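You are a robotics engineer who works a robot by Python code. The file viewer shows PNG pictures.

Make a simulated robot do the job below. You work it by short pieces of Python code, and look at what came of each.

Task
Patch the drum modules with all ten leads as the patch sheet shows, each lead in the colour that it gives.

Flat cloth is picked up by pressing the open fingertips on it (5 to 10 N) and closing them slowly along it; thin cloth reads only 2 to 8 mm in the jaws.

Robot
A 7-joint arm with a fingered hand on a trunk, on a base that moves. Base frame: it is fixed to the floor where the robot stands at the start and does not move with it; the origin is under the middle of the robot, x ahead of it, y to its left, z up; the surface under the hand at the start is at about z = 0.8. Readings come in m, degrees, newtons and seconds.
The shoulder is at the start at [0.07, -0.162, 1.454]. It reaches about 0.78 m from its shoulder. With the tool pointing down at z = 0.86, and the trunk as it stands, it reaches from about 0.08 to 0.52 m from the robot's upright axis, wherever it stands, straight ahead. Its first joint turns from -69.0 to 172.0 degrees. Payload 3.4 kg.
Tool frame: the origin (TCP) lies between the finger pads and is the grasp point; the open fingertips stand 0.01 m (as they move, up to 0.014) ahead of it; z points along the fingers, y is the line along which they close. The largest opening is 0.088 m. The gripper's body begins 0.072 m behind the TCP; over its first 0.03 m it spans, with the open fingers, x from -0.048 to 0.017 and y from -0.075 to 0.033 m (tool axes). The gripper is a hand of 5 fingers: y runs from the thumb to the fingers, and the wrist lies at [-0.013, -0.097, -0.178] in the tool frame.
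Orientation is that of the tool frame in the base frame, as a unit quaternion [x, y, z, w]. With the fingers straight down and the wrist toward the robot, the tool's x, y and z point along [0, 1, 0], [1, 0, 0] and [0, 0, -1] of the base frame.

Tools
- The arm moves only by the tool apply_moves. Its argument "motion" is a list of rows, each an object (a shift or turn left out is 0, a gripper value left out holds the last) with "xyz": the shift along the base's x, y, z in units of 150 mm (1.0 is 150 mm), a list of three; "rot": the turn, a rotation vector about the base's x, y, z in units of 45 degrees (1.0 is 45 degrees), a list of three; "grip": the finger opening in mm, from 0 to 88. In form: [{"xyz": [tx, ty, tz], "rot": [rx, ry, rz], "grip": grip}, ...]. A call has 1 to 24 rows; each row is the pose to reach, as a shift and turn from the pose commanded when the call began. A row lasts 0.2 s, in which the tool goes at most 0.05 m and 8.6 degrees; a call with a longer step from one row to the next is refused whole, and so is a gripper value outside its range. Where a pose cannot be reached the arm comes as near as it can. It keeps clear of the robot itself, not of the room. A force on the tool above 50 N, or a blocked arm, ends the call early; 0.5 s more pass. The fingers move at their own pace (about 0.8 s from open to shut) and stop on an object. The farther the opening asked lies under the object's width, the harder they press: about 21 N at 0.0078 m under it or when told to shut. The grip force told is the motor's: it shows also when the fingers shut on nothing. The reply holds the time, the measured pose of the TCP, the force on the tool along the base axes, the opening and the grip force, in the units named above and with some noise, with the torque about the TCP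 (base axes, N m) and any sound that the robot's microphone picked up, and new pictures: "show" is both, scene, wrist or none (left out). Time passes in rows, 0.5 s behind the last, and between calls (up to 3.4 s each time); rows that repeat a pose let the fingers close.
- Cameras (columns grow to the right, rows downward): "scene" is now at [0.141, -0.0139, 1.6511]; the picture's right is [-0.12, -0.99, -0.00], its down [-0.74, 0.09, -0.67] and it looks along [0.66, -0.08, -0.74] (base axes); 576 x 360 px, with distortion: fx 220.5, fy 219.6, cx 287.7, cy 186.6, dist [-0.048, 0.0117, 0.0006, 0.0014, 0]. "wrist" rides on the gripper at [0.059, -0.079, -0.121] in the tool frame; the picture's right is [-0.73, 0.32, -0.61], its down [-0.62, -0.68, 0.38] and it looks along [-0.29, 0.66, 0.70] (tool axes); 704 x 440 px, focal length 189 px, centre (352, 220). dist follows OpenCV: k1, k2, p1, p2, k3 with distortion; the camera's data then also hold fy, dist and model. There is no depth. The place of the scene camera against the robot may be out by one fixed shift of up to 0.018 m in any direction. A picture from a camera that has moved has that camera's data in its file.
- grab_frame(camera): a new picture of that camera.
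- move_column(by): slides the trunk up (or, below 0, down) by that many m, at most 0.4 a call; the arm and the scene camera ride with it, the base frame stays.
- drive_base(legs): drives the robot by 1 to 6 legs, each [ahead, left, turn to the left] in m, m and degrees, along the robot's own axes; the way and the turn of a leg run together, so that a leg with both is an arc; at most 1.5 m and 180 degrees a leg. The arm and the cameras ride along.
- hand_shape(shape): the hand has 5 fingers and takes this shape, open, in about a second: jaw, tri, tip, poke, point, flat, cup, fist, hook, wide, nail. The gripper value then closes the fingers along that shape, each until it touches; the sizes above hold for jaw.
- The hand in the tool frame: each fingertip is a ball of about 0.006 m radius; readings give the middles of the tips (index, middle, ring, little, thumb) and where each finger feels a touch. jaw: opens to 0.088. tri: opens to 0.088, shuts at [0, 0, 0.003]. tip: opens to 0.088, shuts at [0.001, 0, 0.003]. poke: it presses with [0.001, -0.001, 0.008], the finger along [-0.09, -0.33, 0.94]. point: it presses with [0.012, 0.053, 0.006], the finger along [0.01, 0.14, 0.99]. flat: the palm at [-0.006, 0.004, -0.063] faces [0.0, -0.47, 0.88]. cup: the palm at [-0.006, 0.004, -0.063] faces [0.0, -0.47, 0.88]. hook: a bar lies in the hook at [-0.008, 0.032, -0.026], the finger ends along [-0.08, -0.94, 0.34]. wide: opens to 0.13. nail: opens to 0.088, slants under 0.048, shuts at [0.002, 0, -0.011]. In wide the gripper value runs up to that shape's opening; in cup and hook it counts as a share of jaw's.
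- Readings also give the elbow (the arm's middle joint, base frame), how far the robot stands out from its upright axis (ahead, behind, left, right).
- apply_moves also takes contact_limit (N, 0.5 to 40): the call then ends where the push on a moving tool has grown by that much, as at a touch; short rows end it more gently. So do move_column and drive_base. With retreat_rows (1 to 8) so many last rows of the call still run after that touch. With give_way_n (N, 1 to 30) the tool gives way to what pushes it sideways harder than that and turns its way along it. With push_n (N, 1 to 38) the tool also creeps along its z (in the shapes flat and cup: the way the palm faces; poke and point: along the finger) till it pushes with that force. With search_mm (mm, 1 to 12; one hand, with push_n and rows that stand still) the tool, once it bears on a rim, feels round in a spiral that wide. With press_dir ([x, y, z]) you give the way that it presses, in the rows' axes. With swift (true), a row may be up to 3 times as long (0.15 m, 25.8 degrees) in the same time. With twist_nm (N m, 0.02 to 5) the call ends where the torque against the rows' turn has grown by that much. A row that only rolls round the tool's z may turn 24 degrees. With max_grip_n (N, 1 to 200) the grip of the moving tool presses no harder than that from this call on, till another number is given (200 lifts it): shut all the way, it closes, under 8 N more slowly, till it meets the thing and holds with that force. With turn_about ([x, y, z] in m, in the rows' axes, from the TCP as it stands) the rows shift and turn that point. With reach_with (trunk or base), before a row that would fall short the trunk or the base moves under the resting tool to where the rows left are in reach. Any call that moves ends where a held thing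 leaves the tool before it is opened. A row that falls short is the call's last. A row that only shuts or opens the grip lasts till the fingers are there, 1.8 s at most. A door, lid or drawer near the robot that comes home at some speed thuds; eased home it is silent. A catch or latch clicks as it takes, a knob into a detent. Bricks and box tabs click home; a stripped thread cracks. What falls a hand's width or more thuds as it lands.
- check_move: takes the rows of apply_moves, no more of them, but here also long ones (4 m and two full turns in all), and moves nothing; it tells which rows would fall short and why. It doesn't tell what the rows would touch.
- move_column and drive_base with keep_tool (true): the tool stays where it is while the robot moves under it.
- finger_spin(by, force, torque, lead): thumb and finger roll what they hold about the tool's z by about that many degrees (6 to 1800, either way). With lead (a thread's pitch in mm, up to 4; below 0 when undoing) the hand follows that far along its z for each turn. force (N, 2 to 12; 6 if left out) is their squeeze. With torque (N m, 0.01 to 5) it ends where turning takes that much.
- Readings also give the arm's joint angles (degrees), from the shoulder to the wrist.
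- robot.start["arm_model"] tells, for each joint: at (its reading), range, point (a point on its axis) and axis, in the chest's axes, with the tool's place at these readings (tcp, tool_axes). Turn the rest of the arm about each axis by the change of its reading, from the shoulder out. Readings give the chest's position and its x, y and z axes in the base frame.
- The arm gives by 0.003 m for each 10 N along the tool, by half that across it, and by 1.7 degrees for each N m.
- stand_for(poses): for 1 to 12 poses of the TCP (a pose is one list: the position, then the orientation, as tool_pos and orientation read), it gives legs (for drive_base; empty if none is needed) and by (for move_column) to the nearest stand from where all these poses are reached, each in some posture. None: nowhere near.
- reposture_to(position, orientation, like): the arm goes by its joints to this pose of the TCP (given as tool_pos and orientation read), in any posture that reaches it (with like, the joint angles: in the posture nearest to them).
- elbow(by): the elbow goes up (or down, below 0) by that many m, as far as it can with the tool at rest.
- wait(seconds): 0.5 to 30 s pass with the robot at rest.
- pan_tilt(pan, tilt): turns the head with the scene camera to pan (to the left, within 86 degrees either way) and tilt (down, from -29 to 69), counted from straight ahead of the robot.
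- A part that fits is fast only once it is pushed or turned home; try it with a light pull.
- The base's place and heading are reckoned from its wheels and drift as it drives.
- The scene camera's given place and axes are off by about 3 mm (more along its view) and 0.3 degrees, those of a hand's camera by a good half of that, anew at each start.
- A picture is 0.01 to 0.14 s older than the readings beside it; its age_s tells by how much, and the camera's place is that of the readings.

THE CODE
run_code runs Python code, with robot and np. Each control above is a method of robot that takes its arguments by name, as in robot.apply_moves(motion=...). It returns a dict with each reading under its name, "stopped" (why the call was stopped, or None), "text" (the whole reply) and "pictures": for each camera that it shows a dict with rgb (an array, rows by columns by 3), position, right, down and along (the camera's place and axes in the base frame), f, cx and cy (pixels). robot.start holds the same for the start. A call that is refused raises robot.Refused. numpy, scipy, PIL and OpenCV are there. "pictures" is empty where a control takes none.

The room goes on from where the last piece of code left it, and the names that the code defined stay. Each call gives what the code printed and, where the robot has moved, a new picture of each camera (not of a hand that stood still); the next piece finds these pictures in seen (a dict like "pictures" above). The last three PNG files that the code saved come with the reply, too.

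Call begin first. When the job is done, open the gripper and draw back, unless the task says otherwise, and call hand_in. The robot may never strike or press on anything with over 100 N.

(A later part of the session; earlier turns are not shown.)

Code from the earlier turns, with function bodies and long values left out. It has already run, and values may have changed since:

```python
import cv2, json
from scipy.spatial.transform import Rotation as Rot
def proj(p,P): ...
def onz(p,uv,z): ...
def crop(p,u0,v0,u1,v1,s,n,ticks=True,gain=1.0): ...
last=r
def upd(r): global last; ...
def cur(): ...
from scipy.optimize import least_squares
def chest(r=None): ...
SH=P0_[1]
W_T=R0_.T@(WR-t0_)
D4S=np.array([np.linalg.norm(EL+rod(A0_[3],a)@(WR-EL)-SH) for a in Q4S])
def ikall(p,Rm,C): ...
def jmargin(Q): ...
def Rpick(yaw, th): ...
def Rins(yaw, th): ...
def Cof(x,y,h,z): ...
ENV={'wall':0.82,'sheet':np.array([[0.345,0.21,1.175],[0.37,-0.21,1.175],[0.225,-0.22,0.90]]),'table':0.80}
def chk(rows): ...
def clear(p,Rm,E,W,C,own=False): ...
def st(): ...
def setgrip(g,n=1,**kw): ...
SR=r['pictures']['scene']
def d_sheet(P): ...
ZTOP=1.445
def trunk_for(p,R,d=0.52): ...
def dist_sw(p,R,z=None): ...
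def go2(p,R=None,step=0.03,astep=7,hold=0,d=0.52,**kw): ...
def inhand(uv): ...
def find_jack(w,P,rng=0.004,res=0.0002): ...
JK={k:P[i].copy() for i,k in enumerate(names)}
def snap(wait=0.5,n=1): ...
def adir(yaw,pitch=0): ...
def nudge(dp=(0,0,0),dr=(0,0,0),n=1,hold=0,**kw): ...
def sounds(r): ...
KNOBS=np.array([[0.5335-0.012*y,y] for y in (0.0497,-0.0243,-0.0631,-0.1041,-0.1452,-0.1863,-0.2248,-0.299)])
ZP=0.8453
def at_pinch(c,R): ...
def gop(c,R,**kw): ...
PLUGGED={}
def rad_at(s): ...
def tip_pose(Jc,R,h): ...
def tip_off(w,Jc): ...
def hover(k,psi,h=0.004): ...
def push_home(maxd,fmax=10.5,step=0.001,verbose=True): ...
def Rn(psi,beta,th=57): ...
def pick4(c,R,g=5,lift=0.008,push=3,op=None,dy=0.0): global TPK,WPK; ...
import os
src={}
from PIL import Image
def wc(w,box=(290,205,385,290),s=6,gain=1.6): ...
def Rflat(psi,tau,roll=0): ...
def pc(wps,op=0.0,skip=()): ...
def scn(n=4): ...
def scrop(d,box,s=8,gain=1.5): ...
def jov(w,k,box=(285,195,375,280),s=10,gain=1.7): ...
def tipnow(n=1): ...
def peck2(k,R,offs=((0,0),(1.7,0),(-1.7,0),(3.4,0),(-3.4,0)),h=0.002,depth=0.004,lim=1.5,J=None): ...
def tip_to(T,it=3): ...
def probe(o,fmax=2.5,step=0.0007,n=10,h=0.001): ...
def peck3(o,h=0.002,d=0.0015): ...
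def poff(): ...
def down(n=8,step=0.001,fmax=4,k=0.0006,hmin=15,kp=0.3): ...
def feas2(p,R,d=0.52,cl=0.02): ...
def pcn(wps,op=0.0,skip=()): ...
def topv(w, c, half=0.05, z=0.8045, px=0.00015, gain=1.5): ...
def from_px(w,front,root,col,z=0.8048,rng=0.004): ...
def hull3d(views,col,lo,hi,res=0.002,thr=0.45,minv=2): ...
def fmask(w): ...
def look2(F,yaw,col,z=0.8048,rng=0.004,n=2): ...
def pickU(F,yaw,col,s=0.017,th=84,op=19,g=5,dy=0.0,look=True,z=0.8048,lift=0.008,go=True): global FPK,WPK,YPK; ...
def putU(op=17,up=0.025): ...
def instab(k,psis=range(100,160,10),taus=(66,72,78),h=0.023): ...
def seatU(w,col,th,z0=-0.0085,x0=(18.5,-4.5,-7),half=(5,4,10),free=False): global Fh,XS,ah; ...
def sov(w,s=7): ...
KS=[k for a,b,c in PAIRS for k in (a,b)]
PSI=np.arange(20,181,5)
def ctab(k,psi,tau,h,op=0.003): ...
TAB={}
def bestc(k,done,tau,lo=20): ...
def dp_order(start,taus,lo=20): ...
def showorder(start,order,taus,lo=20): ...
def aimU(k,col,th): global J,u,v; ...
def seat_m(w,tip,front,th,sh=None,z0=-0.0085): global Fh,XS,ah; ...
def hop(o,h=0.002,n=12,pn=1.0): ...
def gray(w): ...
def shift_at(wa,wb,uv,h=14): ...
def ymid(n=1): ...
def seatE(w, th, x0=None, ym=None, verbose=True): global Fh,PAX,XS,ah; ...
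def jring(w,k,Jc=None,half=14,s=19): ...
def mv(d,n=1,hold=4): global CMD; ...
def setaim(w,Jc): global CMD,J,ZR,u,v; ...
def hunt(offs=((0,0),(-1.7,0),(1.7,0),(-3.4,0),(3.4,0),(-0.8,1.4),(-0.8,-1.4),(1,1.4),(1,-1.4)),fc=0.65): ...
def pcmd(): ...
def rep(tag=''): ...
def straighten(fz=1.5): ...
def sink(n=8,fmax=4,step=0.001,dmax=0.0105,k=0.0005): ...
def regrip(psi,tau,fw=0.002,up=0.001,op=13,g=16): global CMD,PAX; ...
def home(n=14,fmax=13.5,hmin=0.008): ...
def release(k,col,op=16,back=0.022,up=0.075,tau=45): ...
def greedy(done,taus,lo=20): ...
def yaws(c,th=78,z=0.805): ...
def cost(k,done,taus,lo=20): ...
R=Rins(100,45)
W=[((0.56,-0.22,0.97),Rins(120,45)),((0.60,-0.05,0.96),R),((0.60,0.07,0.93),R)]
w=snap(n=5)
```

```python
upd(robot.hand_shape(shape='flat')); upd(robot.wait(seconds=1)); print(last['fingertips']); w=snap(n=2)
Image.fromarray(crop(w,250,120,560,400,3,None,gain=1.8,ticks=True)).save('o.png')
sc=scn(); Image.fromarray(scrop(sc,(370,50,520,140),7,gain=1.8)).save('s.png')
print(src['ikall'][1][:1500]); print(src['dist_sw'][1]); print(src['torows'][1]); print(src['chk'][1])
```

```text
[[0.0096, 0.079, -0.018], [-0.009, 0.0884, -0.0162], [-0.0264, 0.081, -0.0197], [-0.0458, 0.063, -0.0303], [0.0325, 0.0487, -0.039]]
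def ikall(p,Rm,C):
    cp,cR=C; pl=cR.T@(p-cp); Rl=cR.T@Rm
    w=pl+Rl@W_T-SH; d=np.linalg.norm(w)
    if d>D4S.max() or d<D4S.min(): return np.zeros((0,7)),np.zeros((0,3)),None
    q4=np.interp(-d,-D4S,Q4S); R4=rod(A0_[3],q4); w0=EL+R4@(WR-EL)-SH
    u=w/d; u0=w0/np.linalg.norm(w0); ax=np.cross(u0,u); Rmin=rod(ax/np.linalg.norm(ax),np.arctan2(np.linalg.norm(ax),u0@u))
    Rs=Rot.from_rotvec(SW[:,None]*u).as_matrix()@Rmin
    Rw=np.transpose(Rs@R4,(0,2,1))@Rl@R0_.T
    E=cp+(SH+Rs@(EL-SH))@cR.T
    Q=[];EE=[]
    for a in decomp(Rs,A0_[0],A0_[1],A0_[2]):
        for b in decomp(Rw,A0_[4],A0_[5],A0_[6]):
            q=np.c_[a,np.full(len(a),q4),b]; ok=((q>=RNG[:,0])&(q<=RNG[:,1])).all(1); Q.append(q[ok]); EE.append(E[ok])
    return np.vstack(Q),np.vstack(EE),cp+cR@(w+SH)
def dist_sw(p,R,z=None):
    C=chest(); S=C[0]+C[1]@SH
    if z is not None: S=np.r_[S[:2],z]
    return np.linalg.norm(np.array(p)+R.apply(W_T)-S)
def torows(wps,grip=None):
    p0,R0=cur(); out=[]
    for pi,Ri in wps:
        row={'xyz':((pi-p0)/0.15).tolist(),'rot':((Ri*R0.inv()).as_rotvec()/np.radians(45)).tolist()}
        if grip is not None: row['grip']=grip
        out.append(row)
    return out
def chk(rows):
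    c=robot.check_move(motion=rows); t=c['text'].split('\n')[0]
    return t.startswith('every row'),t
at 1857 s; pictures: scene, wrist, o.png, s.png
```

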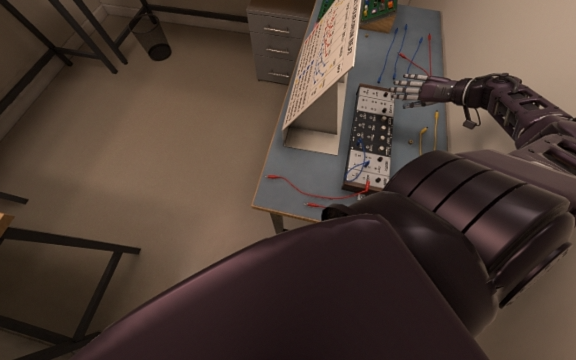

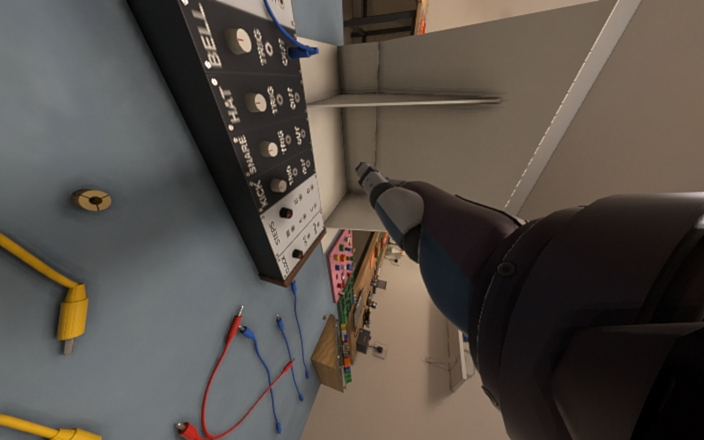

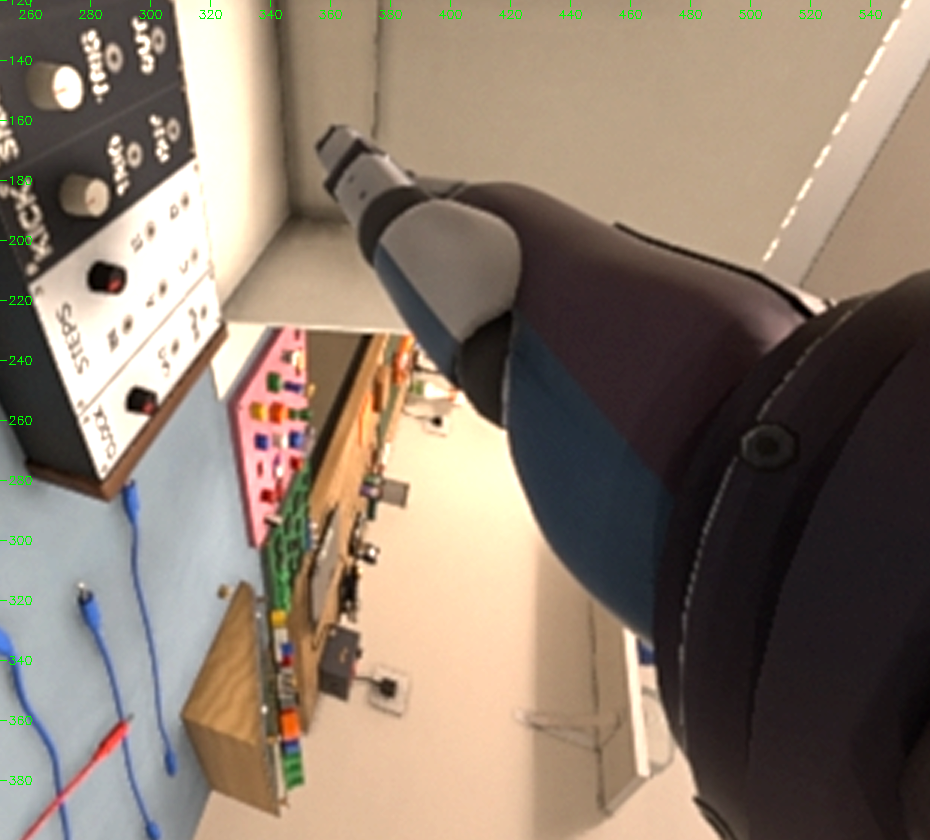

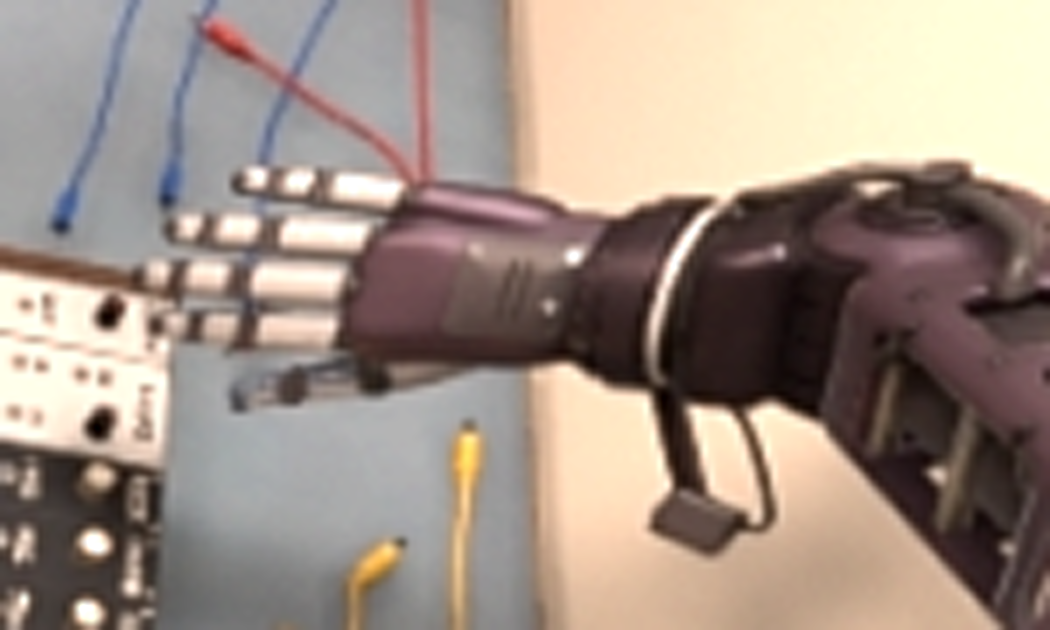

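```python
MT=np.array([-0.009,0.0884,-0.0162]); LV=(MT-W_T)/np.linalg.norm(MT-W_T)
def flat_spheres():
    tips=np.array([[0.0096,0.079,-0.018],[-0.0264,0.081,-0.0197],[-0.0458,0.063,-0.0303]]); out=[]
    for t,b in zip(list(tips)+[MT],[(0.012,0.020,-0.058),(-0.022,0.02,-0.062),(-0.038,0.012,-0.07),(-0.004,0.022,-0.06)]):
        L=np.linspace(np.r_[t,0.006],np.r_[b,0.009],12); out+=list(L if t is not MT else L[2:])
    out+=list(np.linspace([0.0325,0.0487,-0.039,0.007],[0.012,-0.03,-0.09,0.015],12))
    for x in (0.003,-0.03): out+=list(np.linspace([x,0.012,-0.068,0.014],[x*0.6-0.005,-0.04,-0.11,0.022],8))
    out+=list(np.linspace([0.025,-0.07,-0.135,0.006],[0.066,-0.087,-0.131,0.006],6))
    out+=[(0.064,-0.088,-0.13,0.021),(-0.013,-0.06,-0.128,0.04),(-0.013,-0.097,-0.178,0.05)]
    return np.array(out)
FS=flat_spheres()
BOX=[(np.array([0.44,-0.34,0.7]),np.array([0.577,0.09,0.852])),(np.array([0.525,-0.31,0.7]),np.array([0.543,0.06,0.86])),(np.array([0.44,-0.34,0.7]),np.array([0.505,-0.18,0.892]))]
def fclear(p,R):
    P=p+R.apply(FS[:,:3]); c=np.minimum(P[:,2]-0.80,ENV['wall']-P[:,0])
    for lo,hi in BOX: c=np.minimum(c,np.linalg.norm(P-np.clip(P,lo,hi),axis=1))
    c=np.minimum(c,d_sheet(P))-FS[:,3]; far=np.linalg.norm(FS[:,:3]-MT,axis=1)>0.04
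    return min(c[far].min(),c[~far].min()+0.01)
def Rline(h,pitch,roll):
    d=adir(h,-pitch); left=np.cross([0,0,1.],d); left/=np.linalg.norm(left); xt=np.array([1.,0,0])-LV*LV[0]; xt/=np.linalg.norm(xt)
    R_=Rot.align_vectors([d,left],[LV,xt])[0]; return Rot.from_rotvec(d*np.radians(roll))*R_
ENV['boxes']=BOX
def plan_tip(T,dmax=0.569):
    C=chest(); best=[]
    for h in range(70,115,5):
        for pitch in range(15,56,4):
            for roll in (-15,0,15,30):
                R_=Rline(h,pitch,roll); p=np.array(T)-R_.apply(MT); c=fclear(p,R_)
                if c<0.006: continue
                for z in (1.0,1.05,1.10,1.15):
                    d=dist_sw(p,R_,z)
                    if d>dmax: continue
                    Cz=(np.r_[C[0][:2],z],C[1]); Q,E,W=ikall(p,R_.as_matrix(),Cz)
                    if not len(Q): continue
                    ca=clear(p,R_.as_matrix(),E,W,Cz); ok=jmargin(Q)>5
                    if ok.sum()<5: continue
                    best.append((min(c,np.median(ca[ok])+0.01,0.02+(dmax-d)*0.3),h,pitch,roll,z,round(d,3),round(c,3),round(ca[ok].min(),3),round(ca[ok].max(),3)))
    best.sort(reverse=True); return best[:3]
TG={'red2':(0.640,0.108,0.8155),'blue1':(0.626,0.142,0.8155),'red1':(0.728,0.166,0.8155),'blue2':(0.575,0.208,0.8155),'blue3':(0.517,0.173,0.8155)}
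for k,T in TG.items(): print(k,plan_tip(T))
print(D4S.max())
```

```text
red2 [(np.float64(0.022053609896430456), 105, 47, 0, 1.05, np.float64(0.56), np.float64(0.022), np.float64(0.044), np.float64(0.064)), (np.float64(0.022053609896430456), 105, 47, 0, 1.0, np.float64(0.557), np.float64(0.022), np.float64(0.039), np.float64(0.064)), (np.float64(0.021421109224319054), 110, 43, 0, 1.05, np.float64(0.562), np.float64(0.021), np.float64(0.04), np.float64(0.046))]
blue1 [(np.float64(0.017237703588627647), 80, 51, 30, 1.0, np.float64(0.569), np.float64(0.017), np.float64(0.023), np.float64(0.068)), (np.float64(0.017237703588627647), 75, 51, 30, 1.0, np.float64(0.568), np.float64(0.017), np.float64(0.019), np.float64(0.069)), (np.float64(0.017226562148430886), 110, 27, 0, 1.0, np.float64(0.56), np.float64(0.017), np.float64(-0.016), np.float64(0.046))]
red1 [(np.float64(0.017226562148430886), 80, 27, 0, 1.0, np.float64(0.568), np.float64(0.017), np.float64(-0.002), np.float64(0.05)), (np.float64(0.017226562148430886), 75, 27, 0, 1.0, np.float64(0.564), np.float64(0.017), np.float64(-0.017), np.float64(0.056)), (np.float64(0.01521605662903292), 80, 23, 0, 1.0, np.float64(0.563), np.float64(0.015), np.float64(-0.019), np.float64(0.05))]
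blue2 []
blue3 [(np.float64(0.011430484805704863), 85, 47, 0, 1.0, np.float64(0.567), np.float64(0.011), np.float64(0.005), np.float64(0.014)), (np.float64(0.010453463408633004), 90, 47, 0, 1.0, np.float64(0.568), np.float64(0.01), np.float64(0.008), np.float64(0.028)), (np.float64(0.007787978730388407), 80, 47, 0, 1.0, np.float64(0.568), np.float64(0.008), np.float64(0.001), np.float64(0.001))]
0.5728525064403427
at 1857 s; pictures: none, as the robot has not moved
```

```python
print(sorted([(f,round(os.path.getmtime(f)/60)%1440) for f in os.listdir('.') if f.endswith('.png')],key=lambda t:t[1])); print(ENV)
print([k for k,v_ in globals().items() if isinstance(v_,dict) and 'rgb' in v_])
Image.fromarray(cv2.resize(np.clip(robot.start['pictures']['scene']['rgb']*1.5,0,255).astype(np.uint8),None,fx=2,fy=2,interpolation=cv2.INTER_CUBIC)).save('o.png')
```

```text
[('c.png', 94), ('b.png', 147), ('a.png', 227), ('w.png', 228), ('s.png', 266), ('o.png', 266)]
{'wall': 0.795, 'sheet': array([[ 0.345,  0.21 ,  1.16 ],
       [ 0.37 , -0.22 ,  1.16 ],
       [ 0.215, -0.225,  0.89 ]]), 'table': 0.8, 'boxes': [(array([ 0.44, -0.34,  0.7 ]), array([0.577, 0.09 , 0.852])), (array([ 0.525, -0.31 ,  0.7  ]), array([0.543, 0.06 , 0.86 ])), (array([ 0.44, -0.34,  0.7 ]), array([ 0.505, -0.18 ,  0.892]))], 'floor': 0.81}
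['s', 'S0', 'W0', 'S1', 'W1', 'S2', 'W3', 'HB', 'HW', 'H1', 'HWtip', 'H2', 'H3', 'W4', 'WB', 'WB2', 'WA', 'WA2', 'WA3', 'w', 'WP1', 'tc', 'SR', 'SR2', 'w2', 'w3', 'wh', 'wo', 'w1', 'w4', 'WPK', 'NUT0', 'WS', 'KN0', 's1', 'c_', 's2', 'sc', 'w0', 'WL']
at 1857 s; pictures: o.png
```

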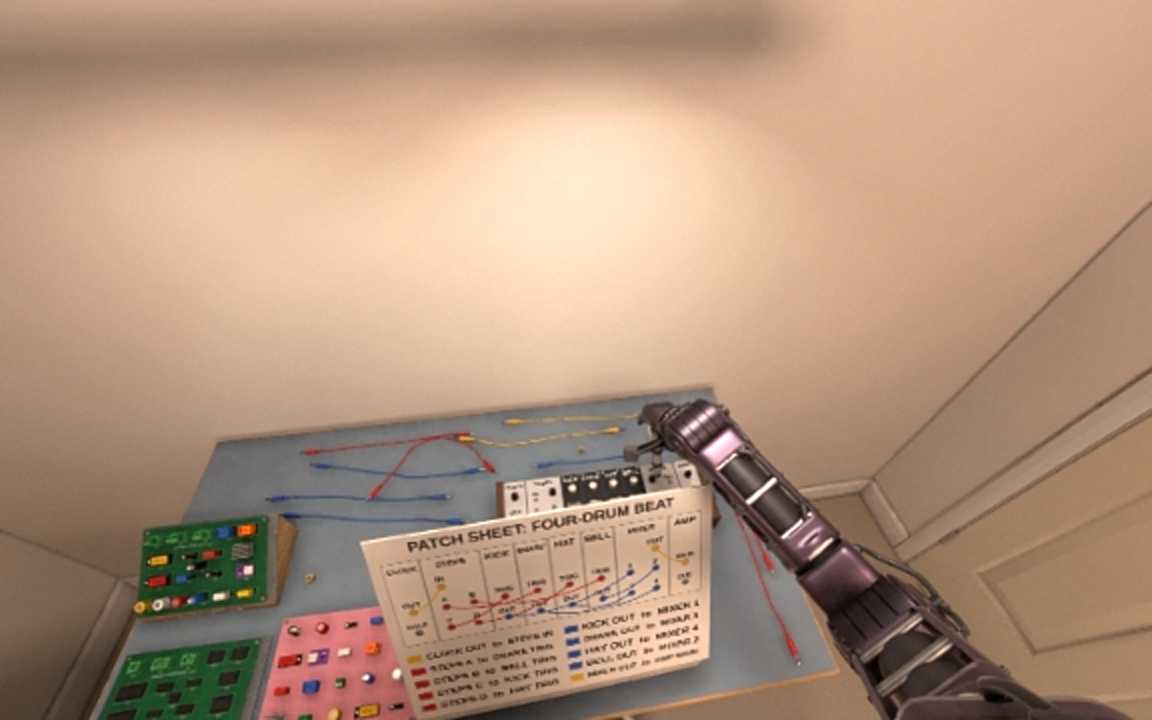

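```python
names=['S0','S1','S2','SR','SR2','H1','H2','H3','HB']
ims=[cv2.resize(np.clip(globals()[n]['rgb']*1.7,0,255).astype(np.uint8),(576,360)) for n in names]
Image.fromarray(np.vstack([np.hstack(ims[i:i+3]) for i in (0,3,6)])).save('o.png')
```

```text
at 1857 s; pictures: o.png
```

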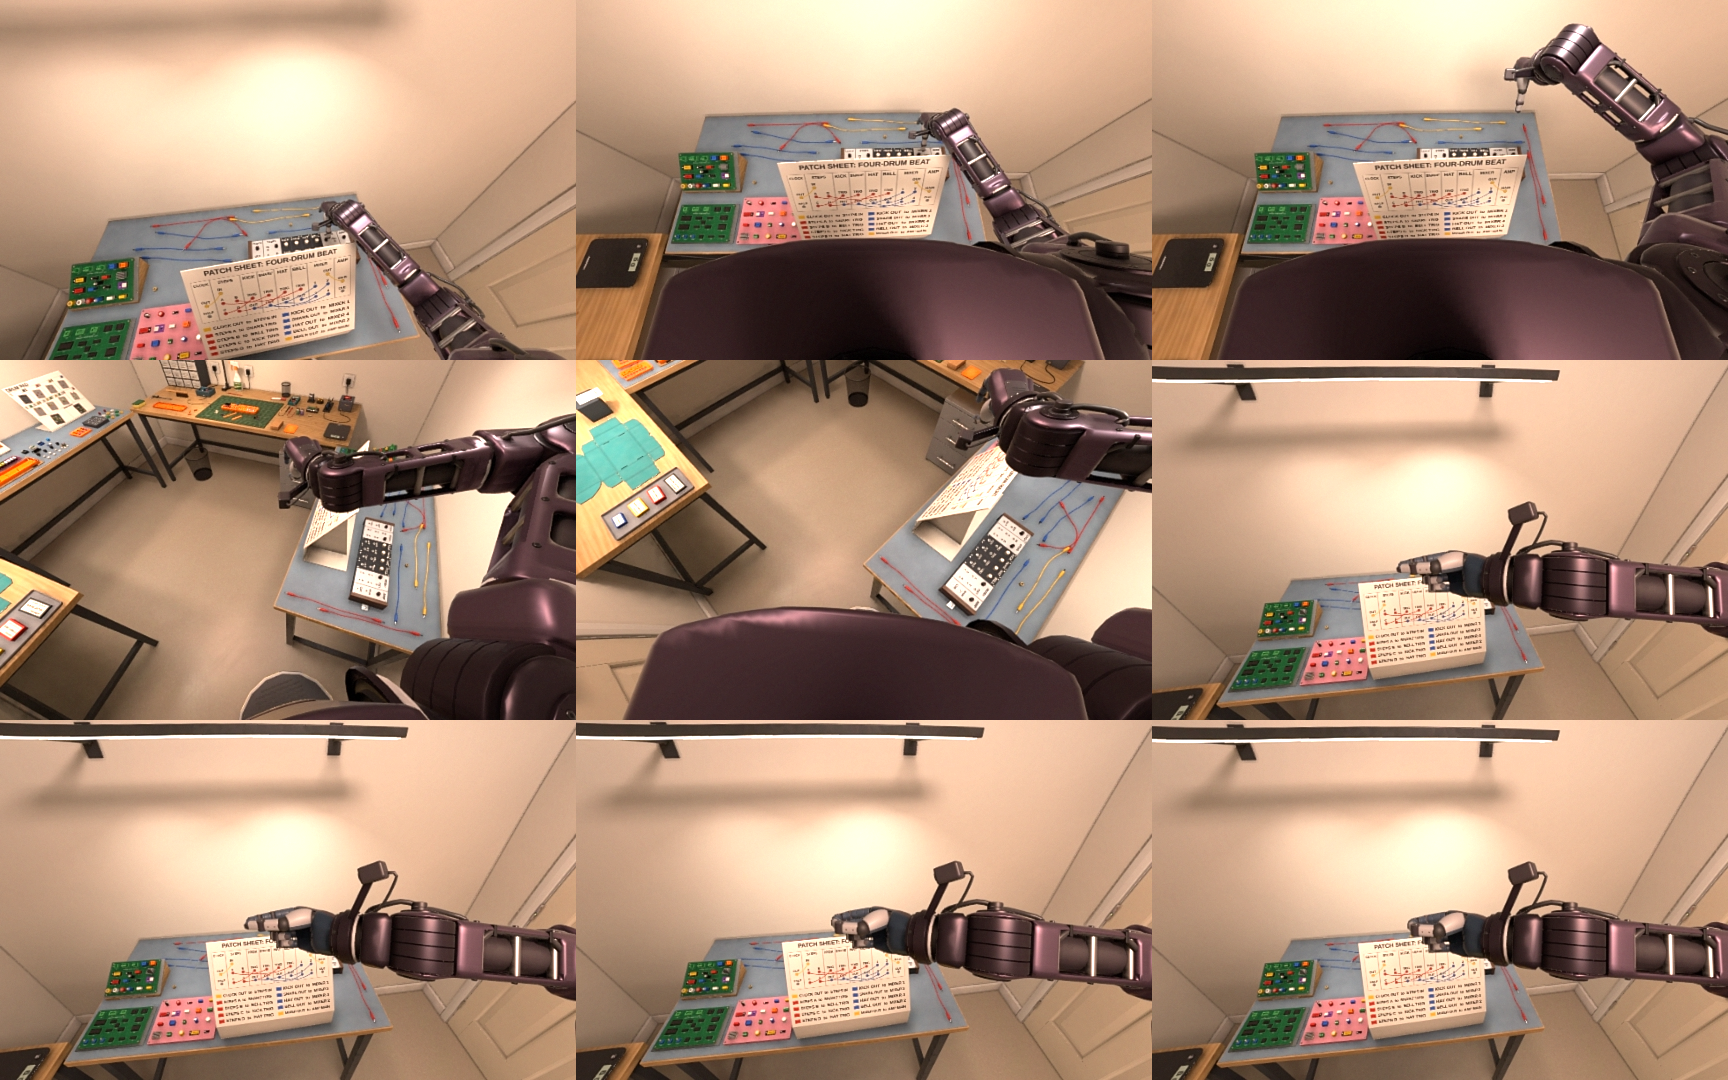

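```python
im=crop(SR,260,220,450,340,6,None,gain=2.2,ticks=True); Image.fromarray(im).save('o.png')
for uv in ((287,282),(330,296),(372,309),(275,247),(440,288)): print(uv,np.round(np.ravel(onz(SR,np.array(uv,float),0.0 if uv[1]>250 and uv[0]<400 else 0.8)),3))
print(SR['position'])
```

```text
(287, 282) [ 0.207 -0.42   0.   ]
(330, 296) [ 0.511 -0.408  0.   ]
(372, 309) [ 0.791 -0.395  0.   ]
(275, 247) [ 0.178 -0.464  0.8  ]
(440, 288) [ 0.783 -0.411  0.8  ]
[ 0.3241 -0.7231  1.6301]
at 1857 s; pictures: o.png
```

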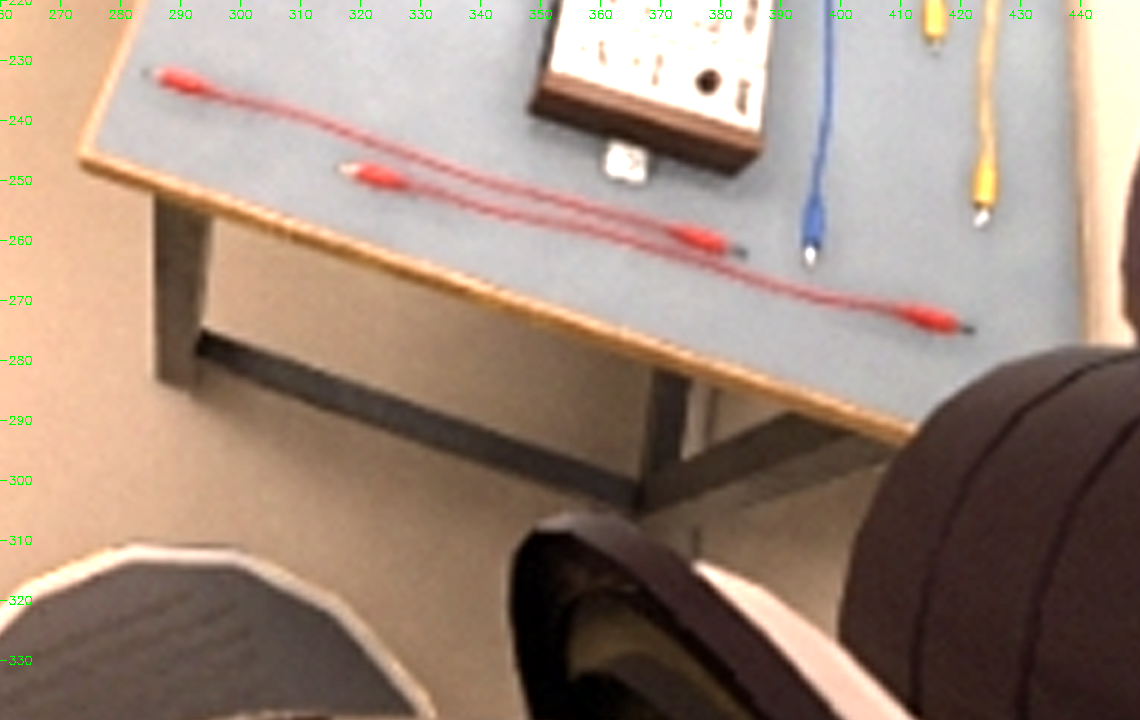

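```python
_chest=chest
def with_base(x,y,h):
    global chest
    chest=lambda r=None:Cof(x,y,h,1.3)
def key_test():
    out=[]
    for nm,c,R_ in [('stage296',(0.33,-0.32,0.805),Rpick(296,72)),('stage270',(0.35,-0.33,0.805),Rpick(270,72)),('stage200',(0.36,-0.33,0.805),Rpick(200,72)),('b120',(0.66,0.04,0.805),Rpick(120,72)),('b90',(0.66,0.02,0.805),Rpick(90,80)),('b180',(0.66,0.0,0.805),Rpick(180,72))]+[(k+str(ps),JK[k]+[0,0,0.025],Rins(ps,58)) for k,ps in (('CLK',120),('CLK',50),('A',130),('B',135),('C',130),('D',135),('M1',70),('M3',30),('M4',45),('MAIN',50),('MO',130),('BT',145))]:
        p=at_pinch(c,R_); out.append('%s:%d'%(nm,feas2(p,R_,cl=0.012) if dist_sw(p,R_,trunk_for(p,R_))<0.565 else -1))
    print('   ',' '.join(out))
try:
    for b in ((0.3815,-0.7229,133.9),(0.3815,-0.70,133.9),(0.44,-0.70,140),(0.49,-0.70,145),(0.44,-0.70,150)):
        with_base(*b); print(b); ENV['boxes']=[]; key_test(); ENV['boxes']=BOX
        for k in ('blue2','blue3'): print('   ',k,[tuple(np.round(t,3).tolist()) for t in plan_tip(TG[k])[:1]])
finally: chest=_chest
```

```text
(0.3815, -0.7229, 133.9)
    stage296:36 stage270:52 stage200:51 b120:114 b90:62 b180:104 CLK120:-1 CLK50:48 A130:-1 B135:0 C130:4 D135:10 M170:80 M330:50 M445:32 MAIN50:32 MO130:45 BT145:22
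    blue2 []
    blue3 []
(0.3815, -0.7, 133.9)
    stage296:39 stage270:56 stage200:44 b120:102 b90:51 b180:108 CLK120:23 CLK50:53 A130:8 B135:11 C130:19 D135:26 M170:70 M330:28 M445:26 MAIN50:30 MO130:46 BT145:28
    blue2 [(0.016, 80.0, 39.0, 0.0, 1.0, 0.568, 0.016, -0.005, 0.052)]
    blue3 [(0.018, 85.0, 51.0, 0.0, 1.1, 0.569, 0.018, 0.015, 0.015)]
(0.44, -0.7, 140)
    stage296:43 stage270:64 stage200:44 b120:85 b90:63 b180:98 CLK120:35 CLK50:58 A130:32 B135:32 C130:39 D135:38 M170:52 M330:26 M445:20 MAIN50:20 MO130:56 BT145:34
    blue2 [(0.021, 85.0, 43.0, 0.0, 1.0, 0.567, 0.021, 0.0, 0.06)]
    blue3 [(0.021, 90.0, 55.0, 0.0, 1.0, 0.566, 0.023, 0.028, 0.028)]
(0.49, -0.7, 145)
    stage296:43 stage270:68 stage200:45 b120:89 b90:63 b180:72 CLK120:51 CLK50:60 A130:42 B135:39 C130:47 D135:29 M170:50 M330:32 M445:16 MAIN50:14 MO130:52 BT145:37
    blue2 [(0.021, 90.0, 43.0, 0.0, 1.05, 0.564, 0.021, 0.021, 0.079)]
    blue3 [(0.022, 90.0, 55.0, 0.0, 1.0, 0.562, 0.023, 0.028, 0.028)]
(0.44, -0.7, 150)
    stage296:41 stage270:64 stage200:47 b120:123 b90:100 b180:97 CLK120:62 CLK50:72 A130:31 B135:27 C130:56 D135:51 M170:61 M330:20 M445:18 MAIN50:16 MO130:56 BT145:37
    blue2 [(0.021, 80.0, 43.0, 0.0, 1.0, 0.565, 0.021, -0.009, 0.058)]
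    blue3 [(0.022, 85.0, 55.0, 0.0, 1.0, 0.562, 0.023, 0.009, 0.016)]
at 1857 s; pictures: none, as the robot has not moved
```

```python
ENV['boxes']=[]
upd(robot.hand_shape(shape='nail')); setgrip(16,n=4)
REG=[((0.50,-0.02,0.95),Rins(110,30)),((0.50,-0.11,0.95),Rins(115,30)),((0.49,-0.20,0.96),Rins(120,30))]
def register():
    ob=[]
    for c,R_ in REG:
        gop(c,R_,step=0.03)
        for rep_ in range(2):
            if rep_: nudge([0,0,0.004],hold=2)
            w=snap(n=2)
            for k,P in JK.items():
                d=np.linalg.norm(P-w['position']); uv=proj(w,P)[0]
                if k in PLUGGED or d>0.27 or inhand(uv): continue
                f=find_jack(w,P,rng=0.006)
                if f and f[1]>0.55: ob.append((w,P,f[0]))
    c0=np.array([0.48,-0.12,ZP]); T=lambda x,P:c0+Rot.from_euler('z',x[3],degrees=True).apply(P-c0)+x[:3]/1000
    s=least_squares(lambda x:np.concatenate([proj(w,T(x,P))[0]-uv for w,P,uv in ob])/0.4,np.zeros(4),loss='cauchy')
    print('shift',np.round(s.x,2),'n',len(ob),'res %.2f'%(np.median(np.abs(s.fun))*0.4)); return s.x,T
print(pcn(REG,0.008)); XR0,_=register(); st()
```

```text
[(0.0413, 'wall'), (0.0779, 'sheet'), (0.0711, 'BO')]
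shift [-0.72 -0.45 -1.32  0.05] n 72 res 0.28
t 1879.8 p [0.4838, -0.1971, 0.9581] F [0.0, -0.5, -0.3] grip 0.0162 0.1 J [-26.8, 55.6, 1.9, 71.8, -55.7, 47.5, 35.6] elb [0.6685, -0.4164, 1.2781] chest z 1.4454 clr 0.067
at 1880 s; pictures: scene, wrist
```

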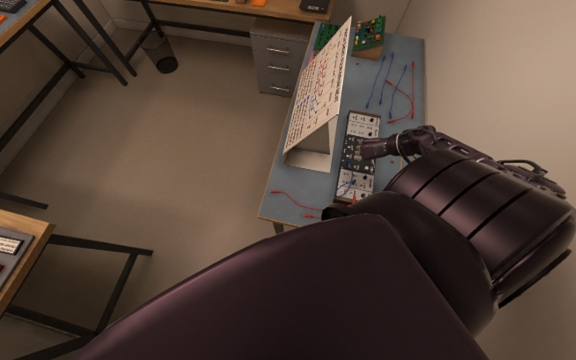

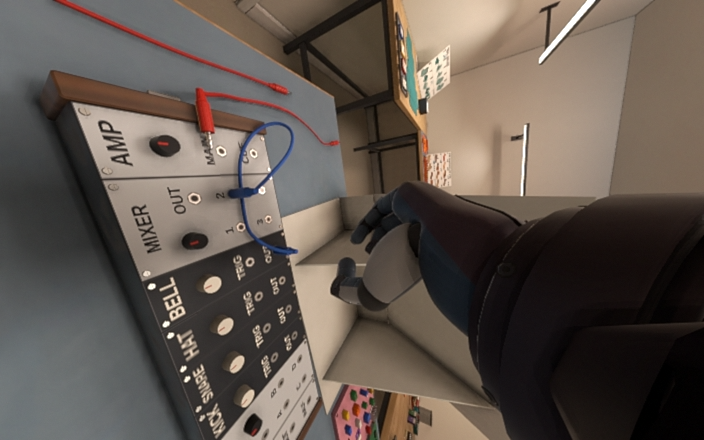

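```python
gop((0.42,-0.34,1.0),Rins(100,25),step=0.03); st()
if last['elbow'][0]>0.64:
    upd(robot.elbow(by=-0.03)); st()
print(last['elbow'])
if last['elbow'][0]<0.66:
    upd(robot.drive_base(legs=[[0,0,11.1]])); print(last['stopped'],last['robot x, y, heading'],last['elbow'])
    x,y,h=last['robot x, y, heading']; d=Rot.from_euler('z',-h,degrees=True).apply([0.44-x,-0.702-y,0])
    upd(robot.drive_base(legs=[[float(d[0]),float(d[1]),0]])); print(last['stopped'],last['robot x, y, heading'],sounds(last)); st()
```

```text
t 1882.2 p [0.4147, -0.3327, 0.991] F [-0.4, -0.1, 0.0] grip 0.0162 0.0 J [-39.1, 76.6, -27.9, 117.7, -48.6, -17.6, 62.1] elb [0.6834, -0.377, 1.3643] chest z 1.4454 clr 0.052 
t 1883.4 p [0.4142, -0.3329, 0.9912] F [0.4, -0.3, 0.2] grip 0.0162 0.0 J [-49.9, 65.6, -8.6, 117.6, -5.9, -10.8, 12.2] elb [0.7035, -0.4252, 1.3387] chest z 1.4446 clr 0.032 
[0.7035, -0.4252, 1.3387]
at 1883 s; pictures: scene, wrist
```

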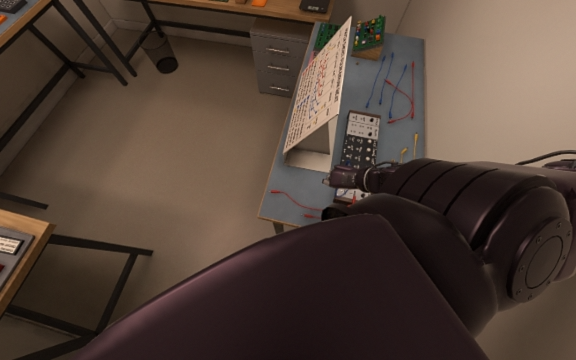

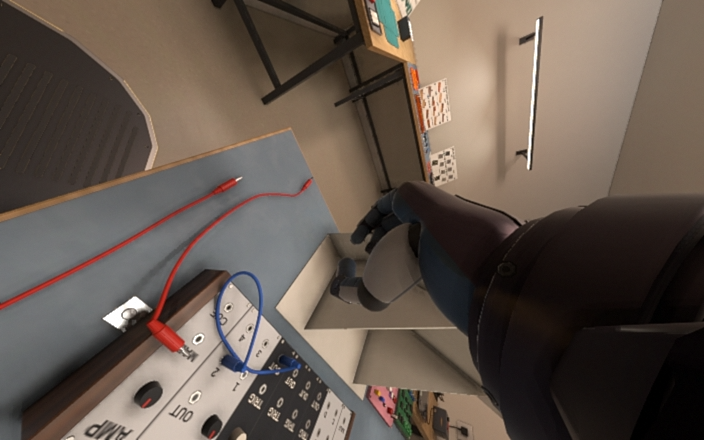

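```python
gop((0.39,-0.35,0.92),Rins(90,30),step=0.03); st()
if last['elbow'][0]<0.68:
    upd(robot.drive_base(legs=[[0,0,11.1]])); print(last['stopped'],last['robot x, y, heading'],last['elbow'])
    x,y,h=last['robot x, y, heading']; d=Rot.from_euler('z',-h,degrees=True).apply([0.44-x,-0.702-y,0])
    upd(robot.drive_base(legs=[[float(d[0]),float(d[1]),0]])); print(last['stopped'],last['robot x, y, heading'],sounds(last)); st()
```

```text
t 1885.0 p [0.388, -0.3407, 0.9125] F [0.6, 0.8, 0.4] grip 0.0162 0.1 J [-35.5, 42.1, -16.8, 103.7, -16.0, -15.1, 5.3] elb [0.6703, -0.5028, 1.2374] chest z 1.4462 clr 0.065 
None [0.3791, -0.7193, 145.3] [0.6196, -0.4484, 1.2367]
None [0.4401, -0.704, 144.9] []
t 1887.7 p [0.3758, -0.3299, 0.9113] F [-0.5, 0.1, 0.0] grip 0.0162 0.2 J [-35.5, 42.1, -16.8, 103.8, -16.0, -15.1, 5.3] elb [0.6866, -0.4335, 1.2384] chest z 1.4452 clr 0.048
at 1888 s; pictures: scene, wrist
```

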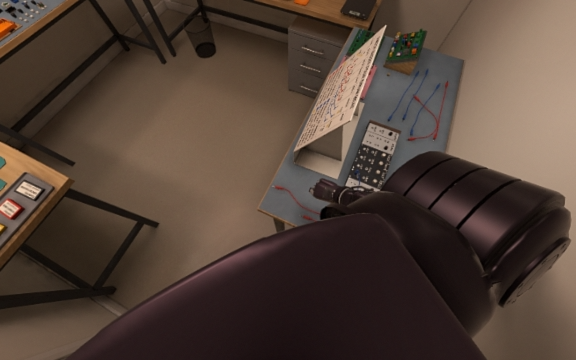

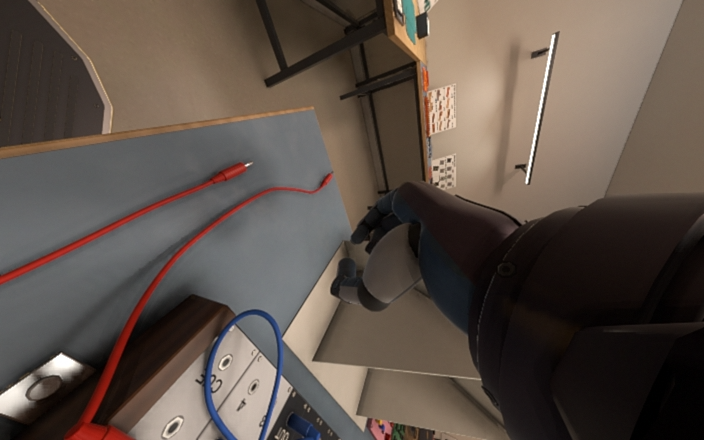

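```python
upd(robot.pan_tilt(pan=-41,tilt=69))
gop((0.41,-0.31,0.965),Rins(110,35),step=0.03); gop((0.47,-0.22,0.965),Rins(120,35),step=0.03)
REG=REG[::-1]; XR1,T1=register(); st(); print(XR1-XR0)
```

```text
shift [ 1.29 -1.13 -0.75 -0.34] n 74 res 0.37
t 1904.2 p [0.4965, -0.0156, 0.946] F [0.2, 0.7, -0.7] grip 0.0162 0.1 J [-16.8, 79.6, -17.7, 53.9, -17.8, 47.4, 36.4] elb [0.6413, -0.2794, 1.2487] chest z 1.3172 clr 0.071 
[ 2.0122 -0.6818  0.5755 -0.3904]
at 1904 s; pictures: scene, wrist
```

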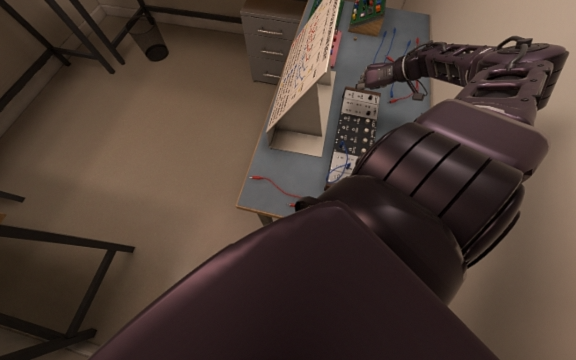

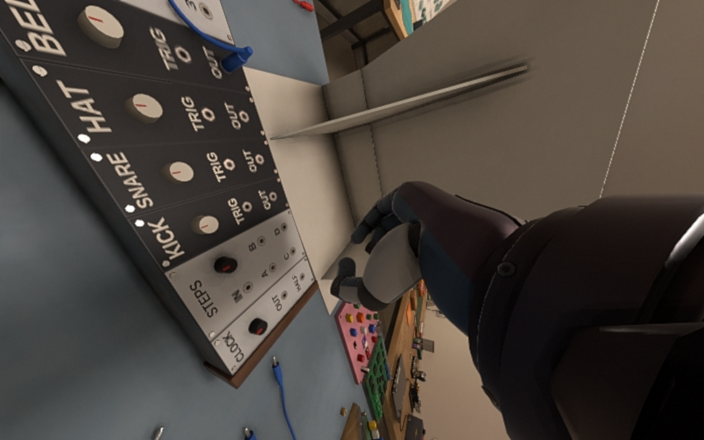

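```python
dx=XR1-XR0; dx[2]=0
JK0=dict(JK); JK={k:T1(dx,P) for k,P in JK0.items()}
KNOBS0=list(KNOBS); KNOBS=[T1(dx,np.r_[c[:2],ZP])[:2] for c in KNOBS0]; print(KNOBS0[0],KNOBS[0])
TG={k:T1(dx,np.array(T)) for k,T in TG.items()}
BOX=[(lo+[0.002,0,0],hi+[0.002,0,0]) for lo,hi in BOX]
ENV['boxes']=BOX
for k,T in TG.items(): print(k,np.round(T,3),[tuple(np.round(t,3).tolist()) for t in plan_tip(T,0.562)[:3]])
```

```text
[0.5329 0.0497] [0.5361 0.0487]
red2 [0.644 0.106 0.816] [(0.023, 110.0, 55.0, 0.0, 1.05, 0.55, 0.023, 0.055, 0.055), (0.023, 110.0, 55.0, 0.0, 1.0, 0.549, 0.023, 0.055, 0.055), (0.023, 105.0, 55.0, 0.0, 1.1, 0.547, 0.023, 0.067, 0.067)]
blue1 [0.63  0.14  0.816] [(0.02, 95.0, 55.0, 30.0, 1.05, 0.557, 0.02, 0.07, 0.105), (0.02, 95.0, 55.0, 30.0, 1.0, 0.556, 0.02, 0.055, 0.087), (0.02, 80.0, 55.0, 30.0, 1.1, 0.554, 0.02, 0.057, 0.119)]
red1 [0.732 0.164 0.816] [(0.021, 70.0, 39.0, 0.0, 1.05, 0.555, 0.021, 0.005, 0.059), (0.021, 70.0, 39.0, 0.0, 1.0, 0.55, 0.021, -0.021, 0.059), (0.021, 85.0, 39.0, 0.0, 1.0, 0.559, 0.021, 0.007, 0.032)]
blue2 [0.579 0.207 0.816] [(0.016, 70.0, 39.0, 0.0, 1.0, 0.56, 0.016, -0.028, 0.034), (0.016, 95.0, 39.0, 15.0, 1.0, 0.561, 0.016, -0.02, 0.068), (0.016, 75.0, 39.0, 0.0, 1.05, 0.561, 0.016, -0.002, 0.047)]
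blue3 [0.521 0.172 0.816] [(0.017, 85.0, 51.0, 0.0, 1.1, 0.558, 0.017, 0.014, 0.019), (0.017, 85.0, 51.0, 0.0, 1.05, 0.552, 0.017, 0.006, 0.019), (0.017, 85.0, 51.0, 0.0, 1.0, 0.55, 0.017, 0.004, 0.019)]
at 1904 s; pictures: none, as the robot has not moved
```

```python
def tipto(T,R_,**kw): return go2(np.array(T,float)-R_.apply(MT),R_,**kw)
def tipat():
    p,R_=cur(); return p+R_.apply(np.array(last['fingertips'][1]))
R=Rline(95,47,0); print(R.apply([1,0,0]),R.apply([0,0,1]))
gop((0.57,-0.05,0.94),Rpick(240,88),step=0.03); st()
tipto((0.635,0.05,0.90),R,step=0.03); st()
upd(robot.hand_shape(shape='flat'))
tipto(TG['red2']+[0,0,0.03],R,step=0.02); st(); print(fclear(*cur()),tipat())
w=snap(n=3); Image.fromarray(topv(w,(0.63,0.14),0.12,px=0.0003)).save('o.png')
```

```text
[-0.997  -0.0771 -0.0108] [ 0.0186 -0.1014 -0.9947]
t 1906.9 p [0.5677, -0.0462, 0.9285] F [0.0, -0.2, -0.5] grip 0.0162 0.1 J [-40.4, 87.2, -17.0, 55.8, 6.3, 38.1, 79.3] elb [0.6459, -0.2772, 1.2826] chest z 1.3181 clr 0.086 
t 1909.1 p [0.6347, -0.0392, 0.8947] F [-0.2, 0.5, 0.7] grip 0.0162 0.1 J [-40.7, 91.2, -29.6, 66.8, 64.3, 0.3, 73.0] elb [0.6395, -0.2703, 1.2977] chest z 1.3181 clr 0.095 
t 1918.0 p [0.6424, 0.017, 0.8372] F [0.4, -0.6, -0.2] grip 0.0 0.0 J [-8.1, 101.5, -56.1, 62.0, -27.1, 15.4, 166.3] elb [0.6321, -0.2686, 1.1918] chest z 1.1541 clr 0.089 
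0.025655042981311015 [0.6444 0.1079 0.8442]
at 1919 s; pictures: scene, wrist, o.png
```

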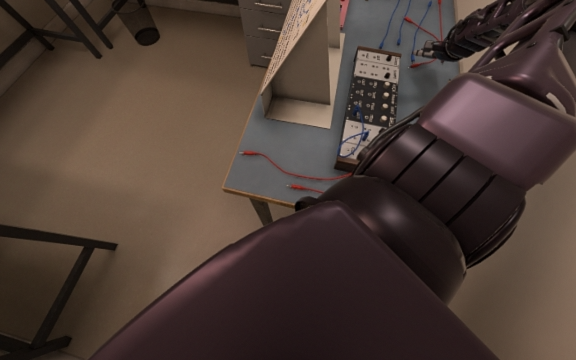

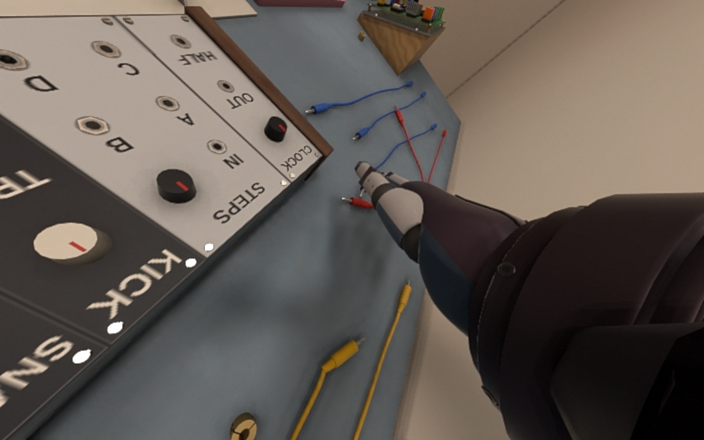

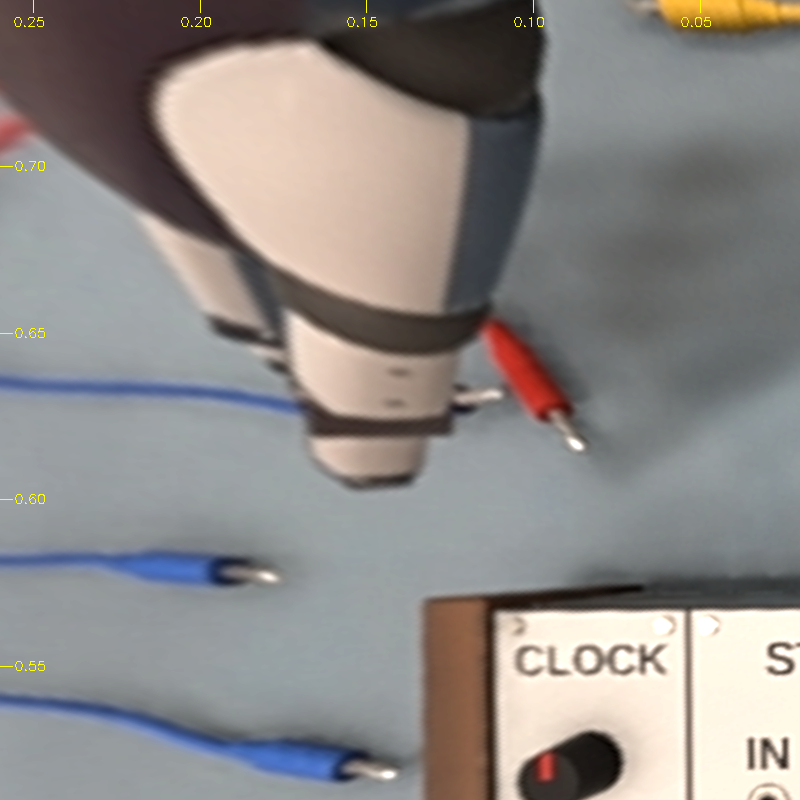

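```python
def drag(T,pts,R_,pn=2.0,step=0.006):
    tipto(np.array(T)+[0,0,0.008],R_,step=0.012); r=nudge([0,0,-0.016],n=8,contact_limit=1.5); print('  touch',r['stopped'] is not None,np.round(tipat(),4))
    upd(robot.apply_moves(motion=[{}]*4,push_n=pn,press_dir=[0,0,-1])); prev=np.array(T[:2],float)
    for q in pts:
        d=np.r_[np.array(q)-prev,0]; n=int(np.ceil(np.linalg.norm(d)/step)); rows=[{'xyz':(d*i/n/0.15).tolist()} for i in range(1,n+1)]
        ok,t=chk(rows)
        if not ok: print(t); break
        r=upd(robot.apply_moves(motion=rows,push_n=pn,press_dir=[0,0,-1])); prev=np.array(q,float); print('  drag',r['stopped'],np.round(tipat(),4),np.round(last['force'],1),last['joint angles'])
    nudge([0,0,0.025],n=3)
drag((0.638,0.103,0.8155),[(0.632,0.06),(0.625,0.02)],R)
w=snap(n=3); Image.fromarray(topv(w,(0.63,0.1),0.14,px=0.00035)).save('o.png')
```

```text
touch True [0.6371 0.1073 0.8132]
  drag None [0.631  0.0615 0.81  ] [-0.6  0.2 -0.1] [-9.0, 104.3, -62.6, 77.3, -9.8, 0.8, 153.1]
  drag None [0.6229 0.0204 0.8063] [-0.6 -0.5  0. ] [0.0, 107.0, -72.7, 89.4, -10.5, -8.0, 152.7]
at 1930 s; pictures: scene, wrist, o.png
```

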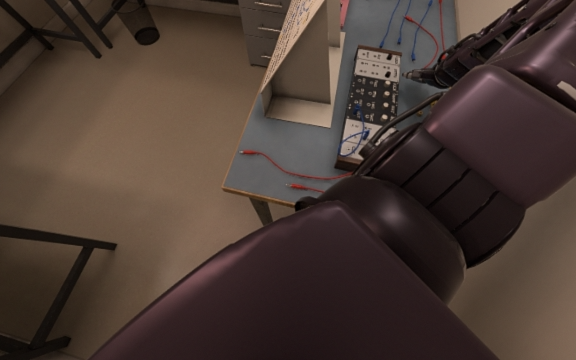

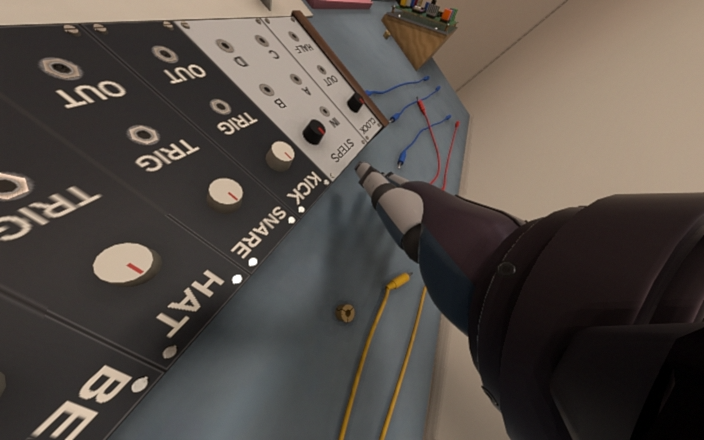

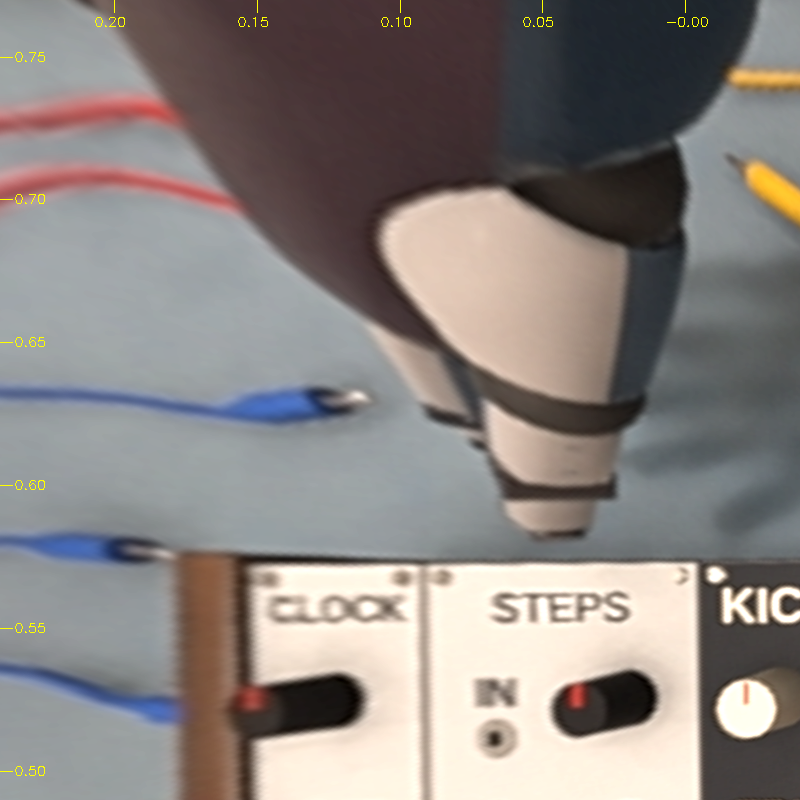

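```python
R=Rline(90,47,0); tipto((0.635,0.06,0.85),R); tipto((0.63,0.139,0.845),R,step=0.02); st(); print(fclear(*cur()))
w=snap(n=3); Image.fromarray(topv(w,(0.64,0.08),0.14,px=0.00035)).save('o.png')
```

```text
t 1943.6 p [0.6204, 0.0483, 0.8388] F [-1.3, 0.5, -0.3] grip 0.0 0.0 J [61.1, 75.2, -134.6, 33.4, -11.5, 20.8, 161.4] elb [0.5807, -0.2453, 1.1678] chest z 1.2349 clr 0.118 
0.017508604452648423
at 1945 s; pictures: scene, wrist, o.png
```

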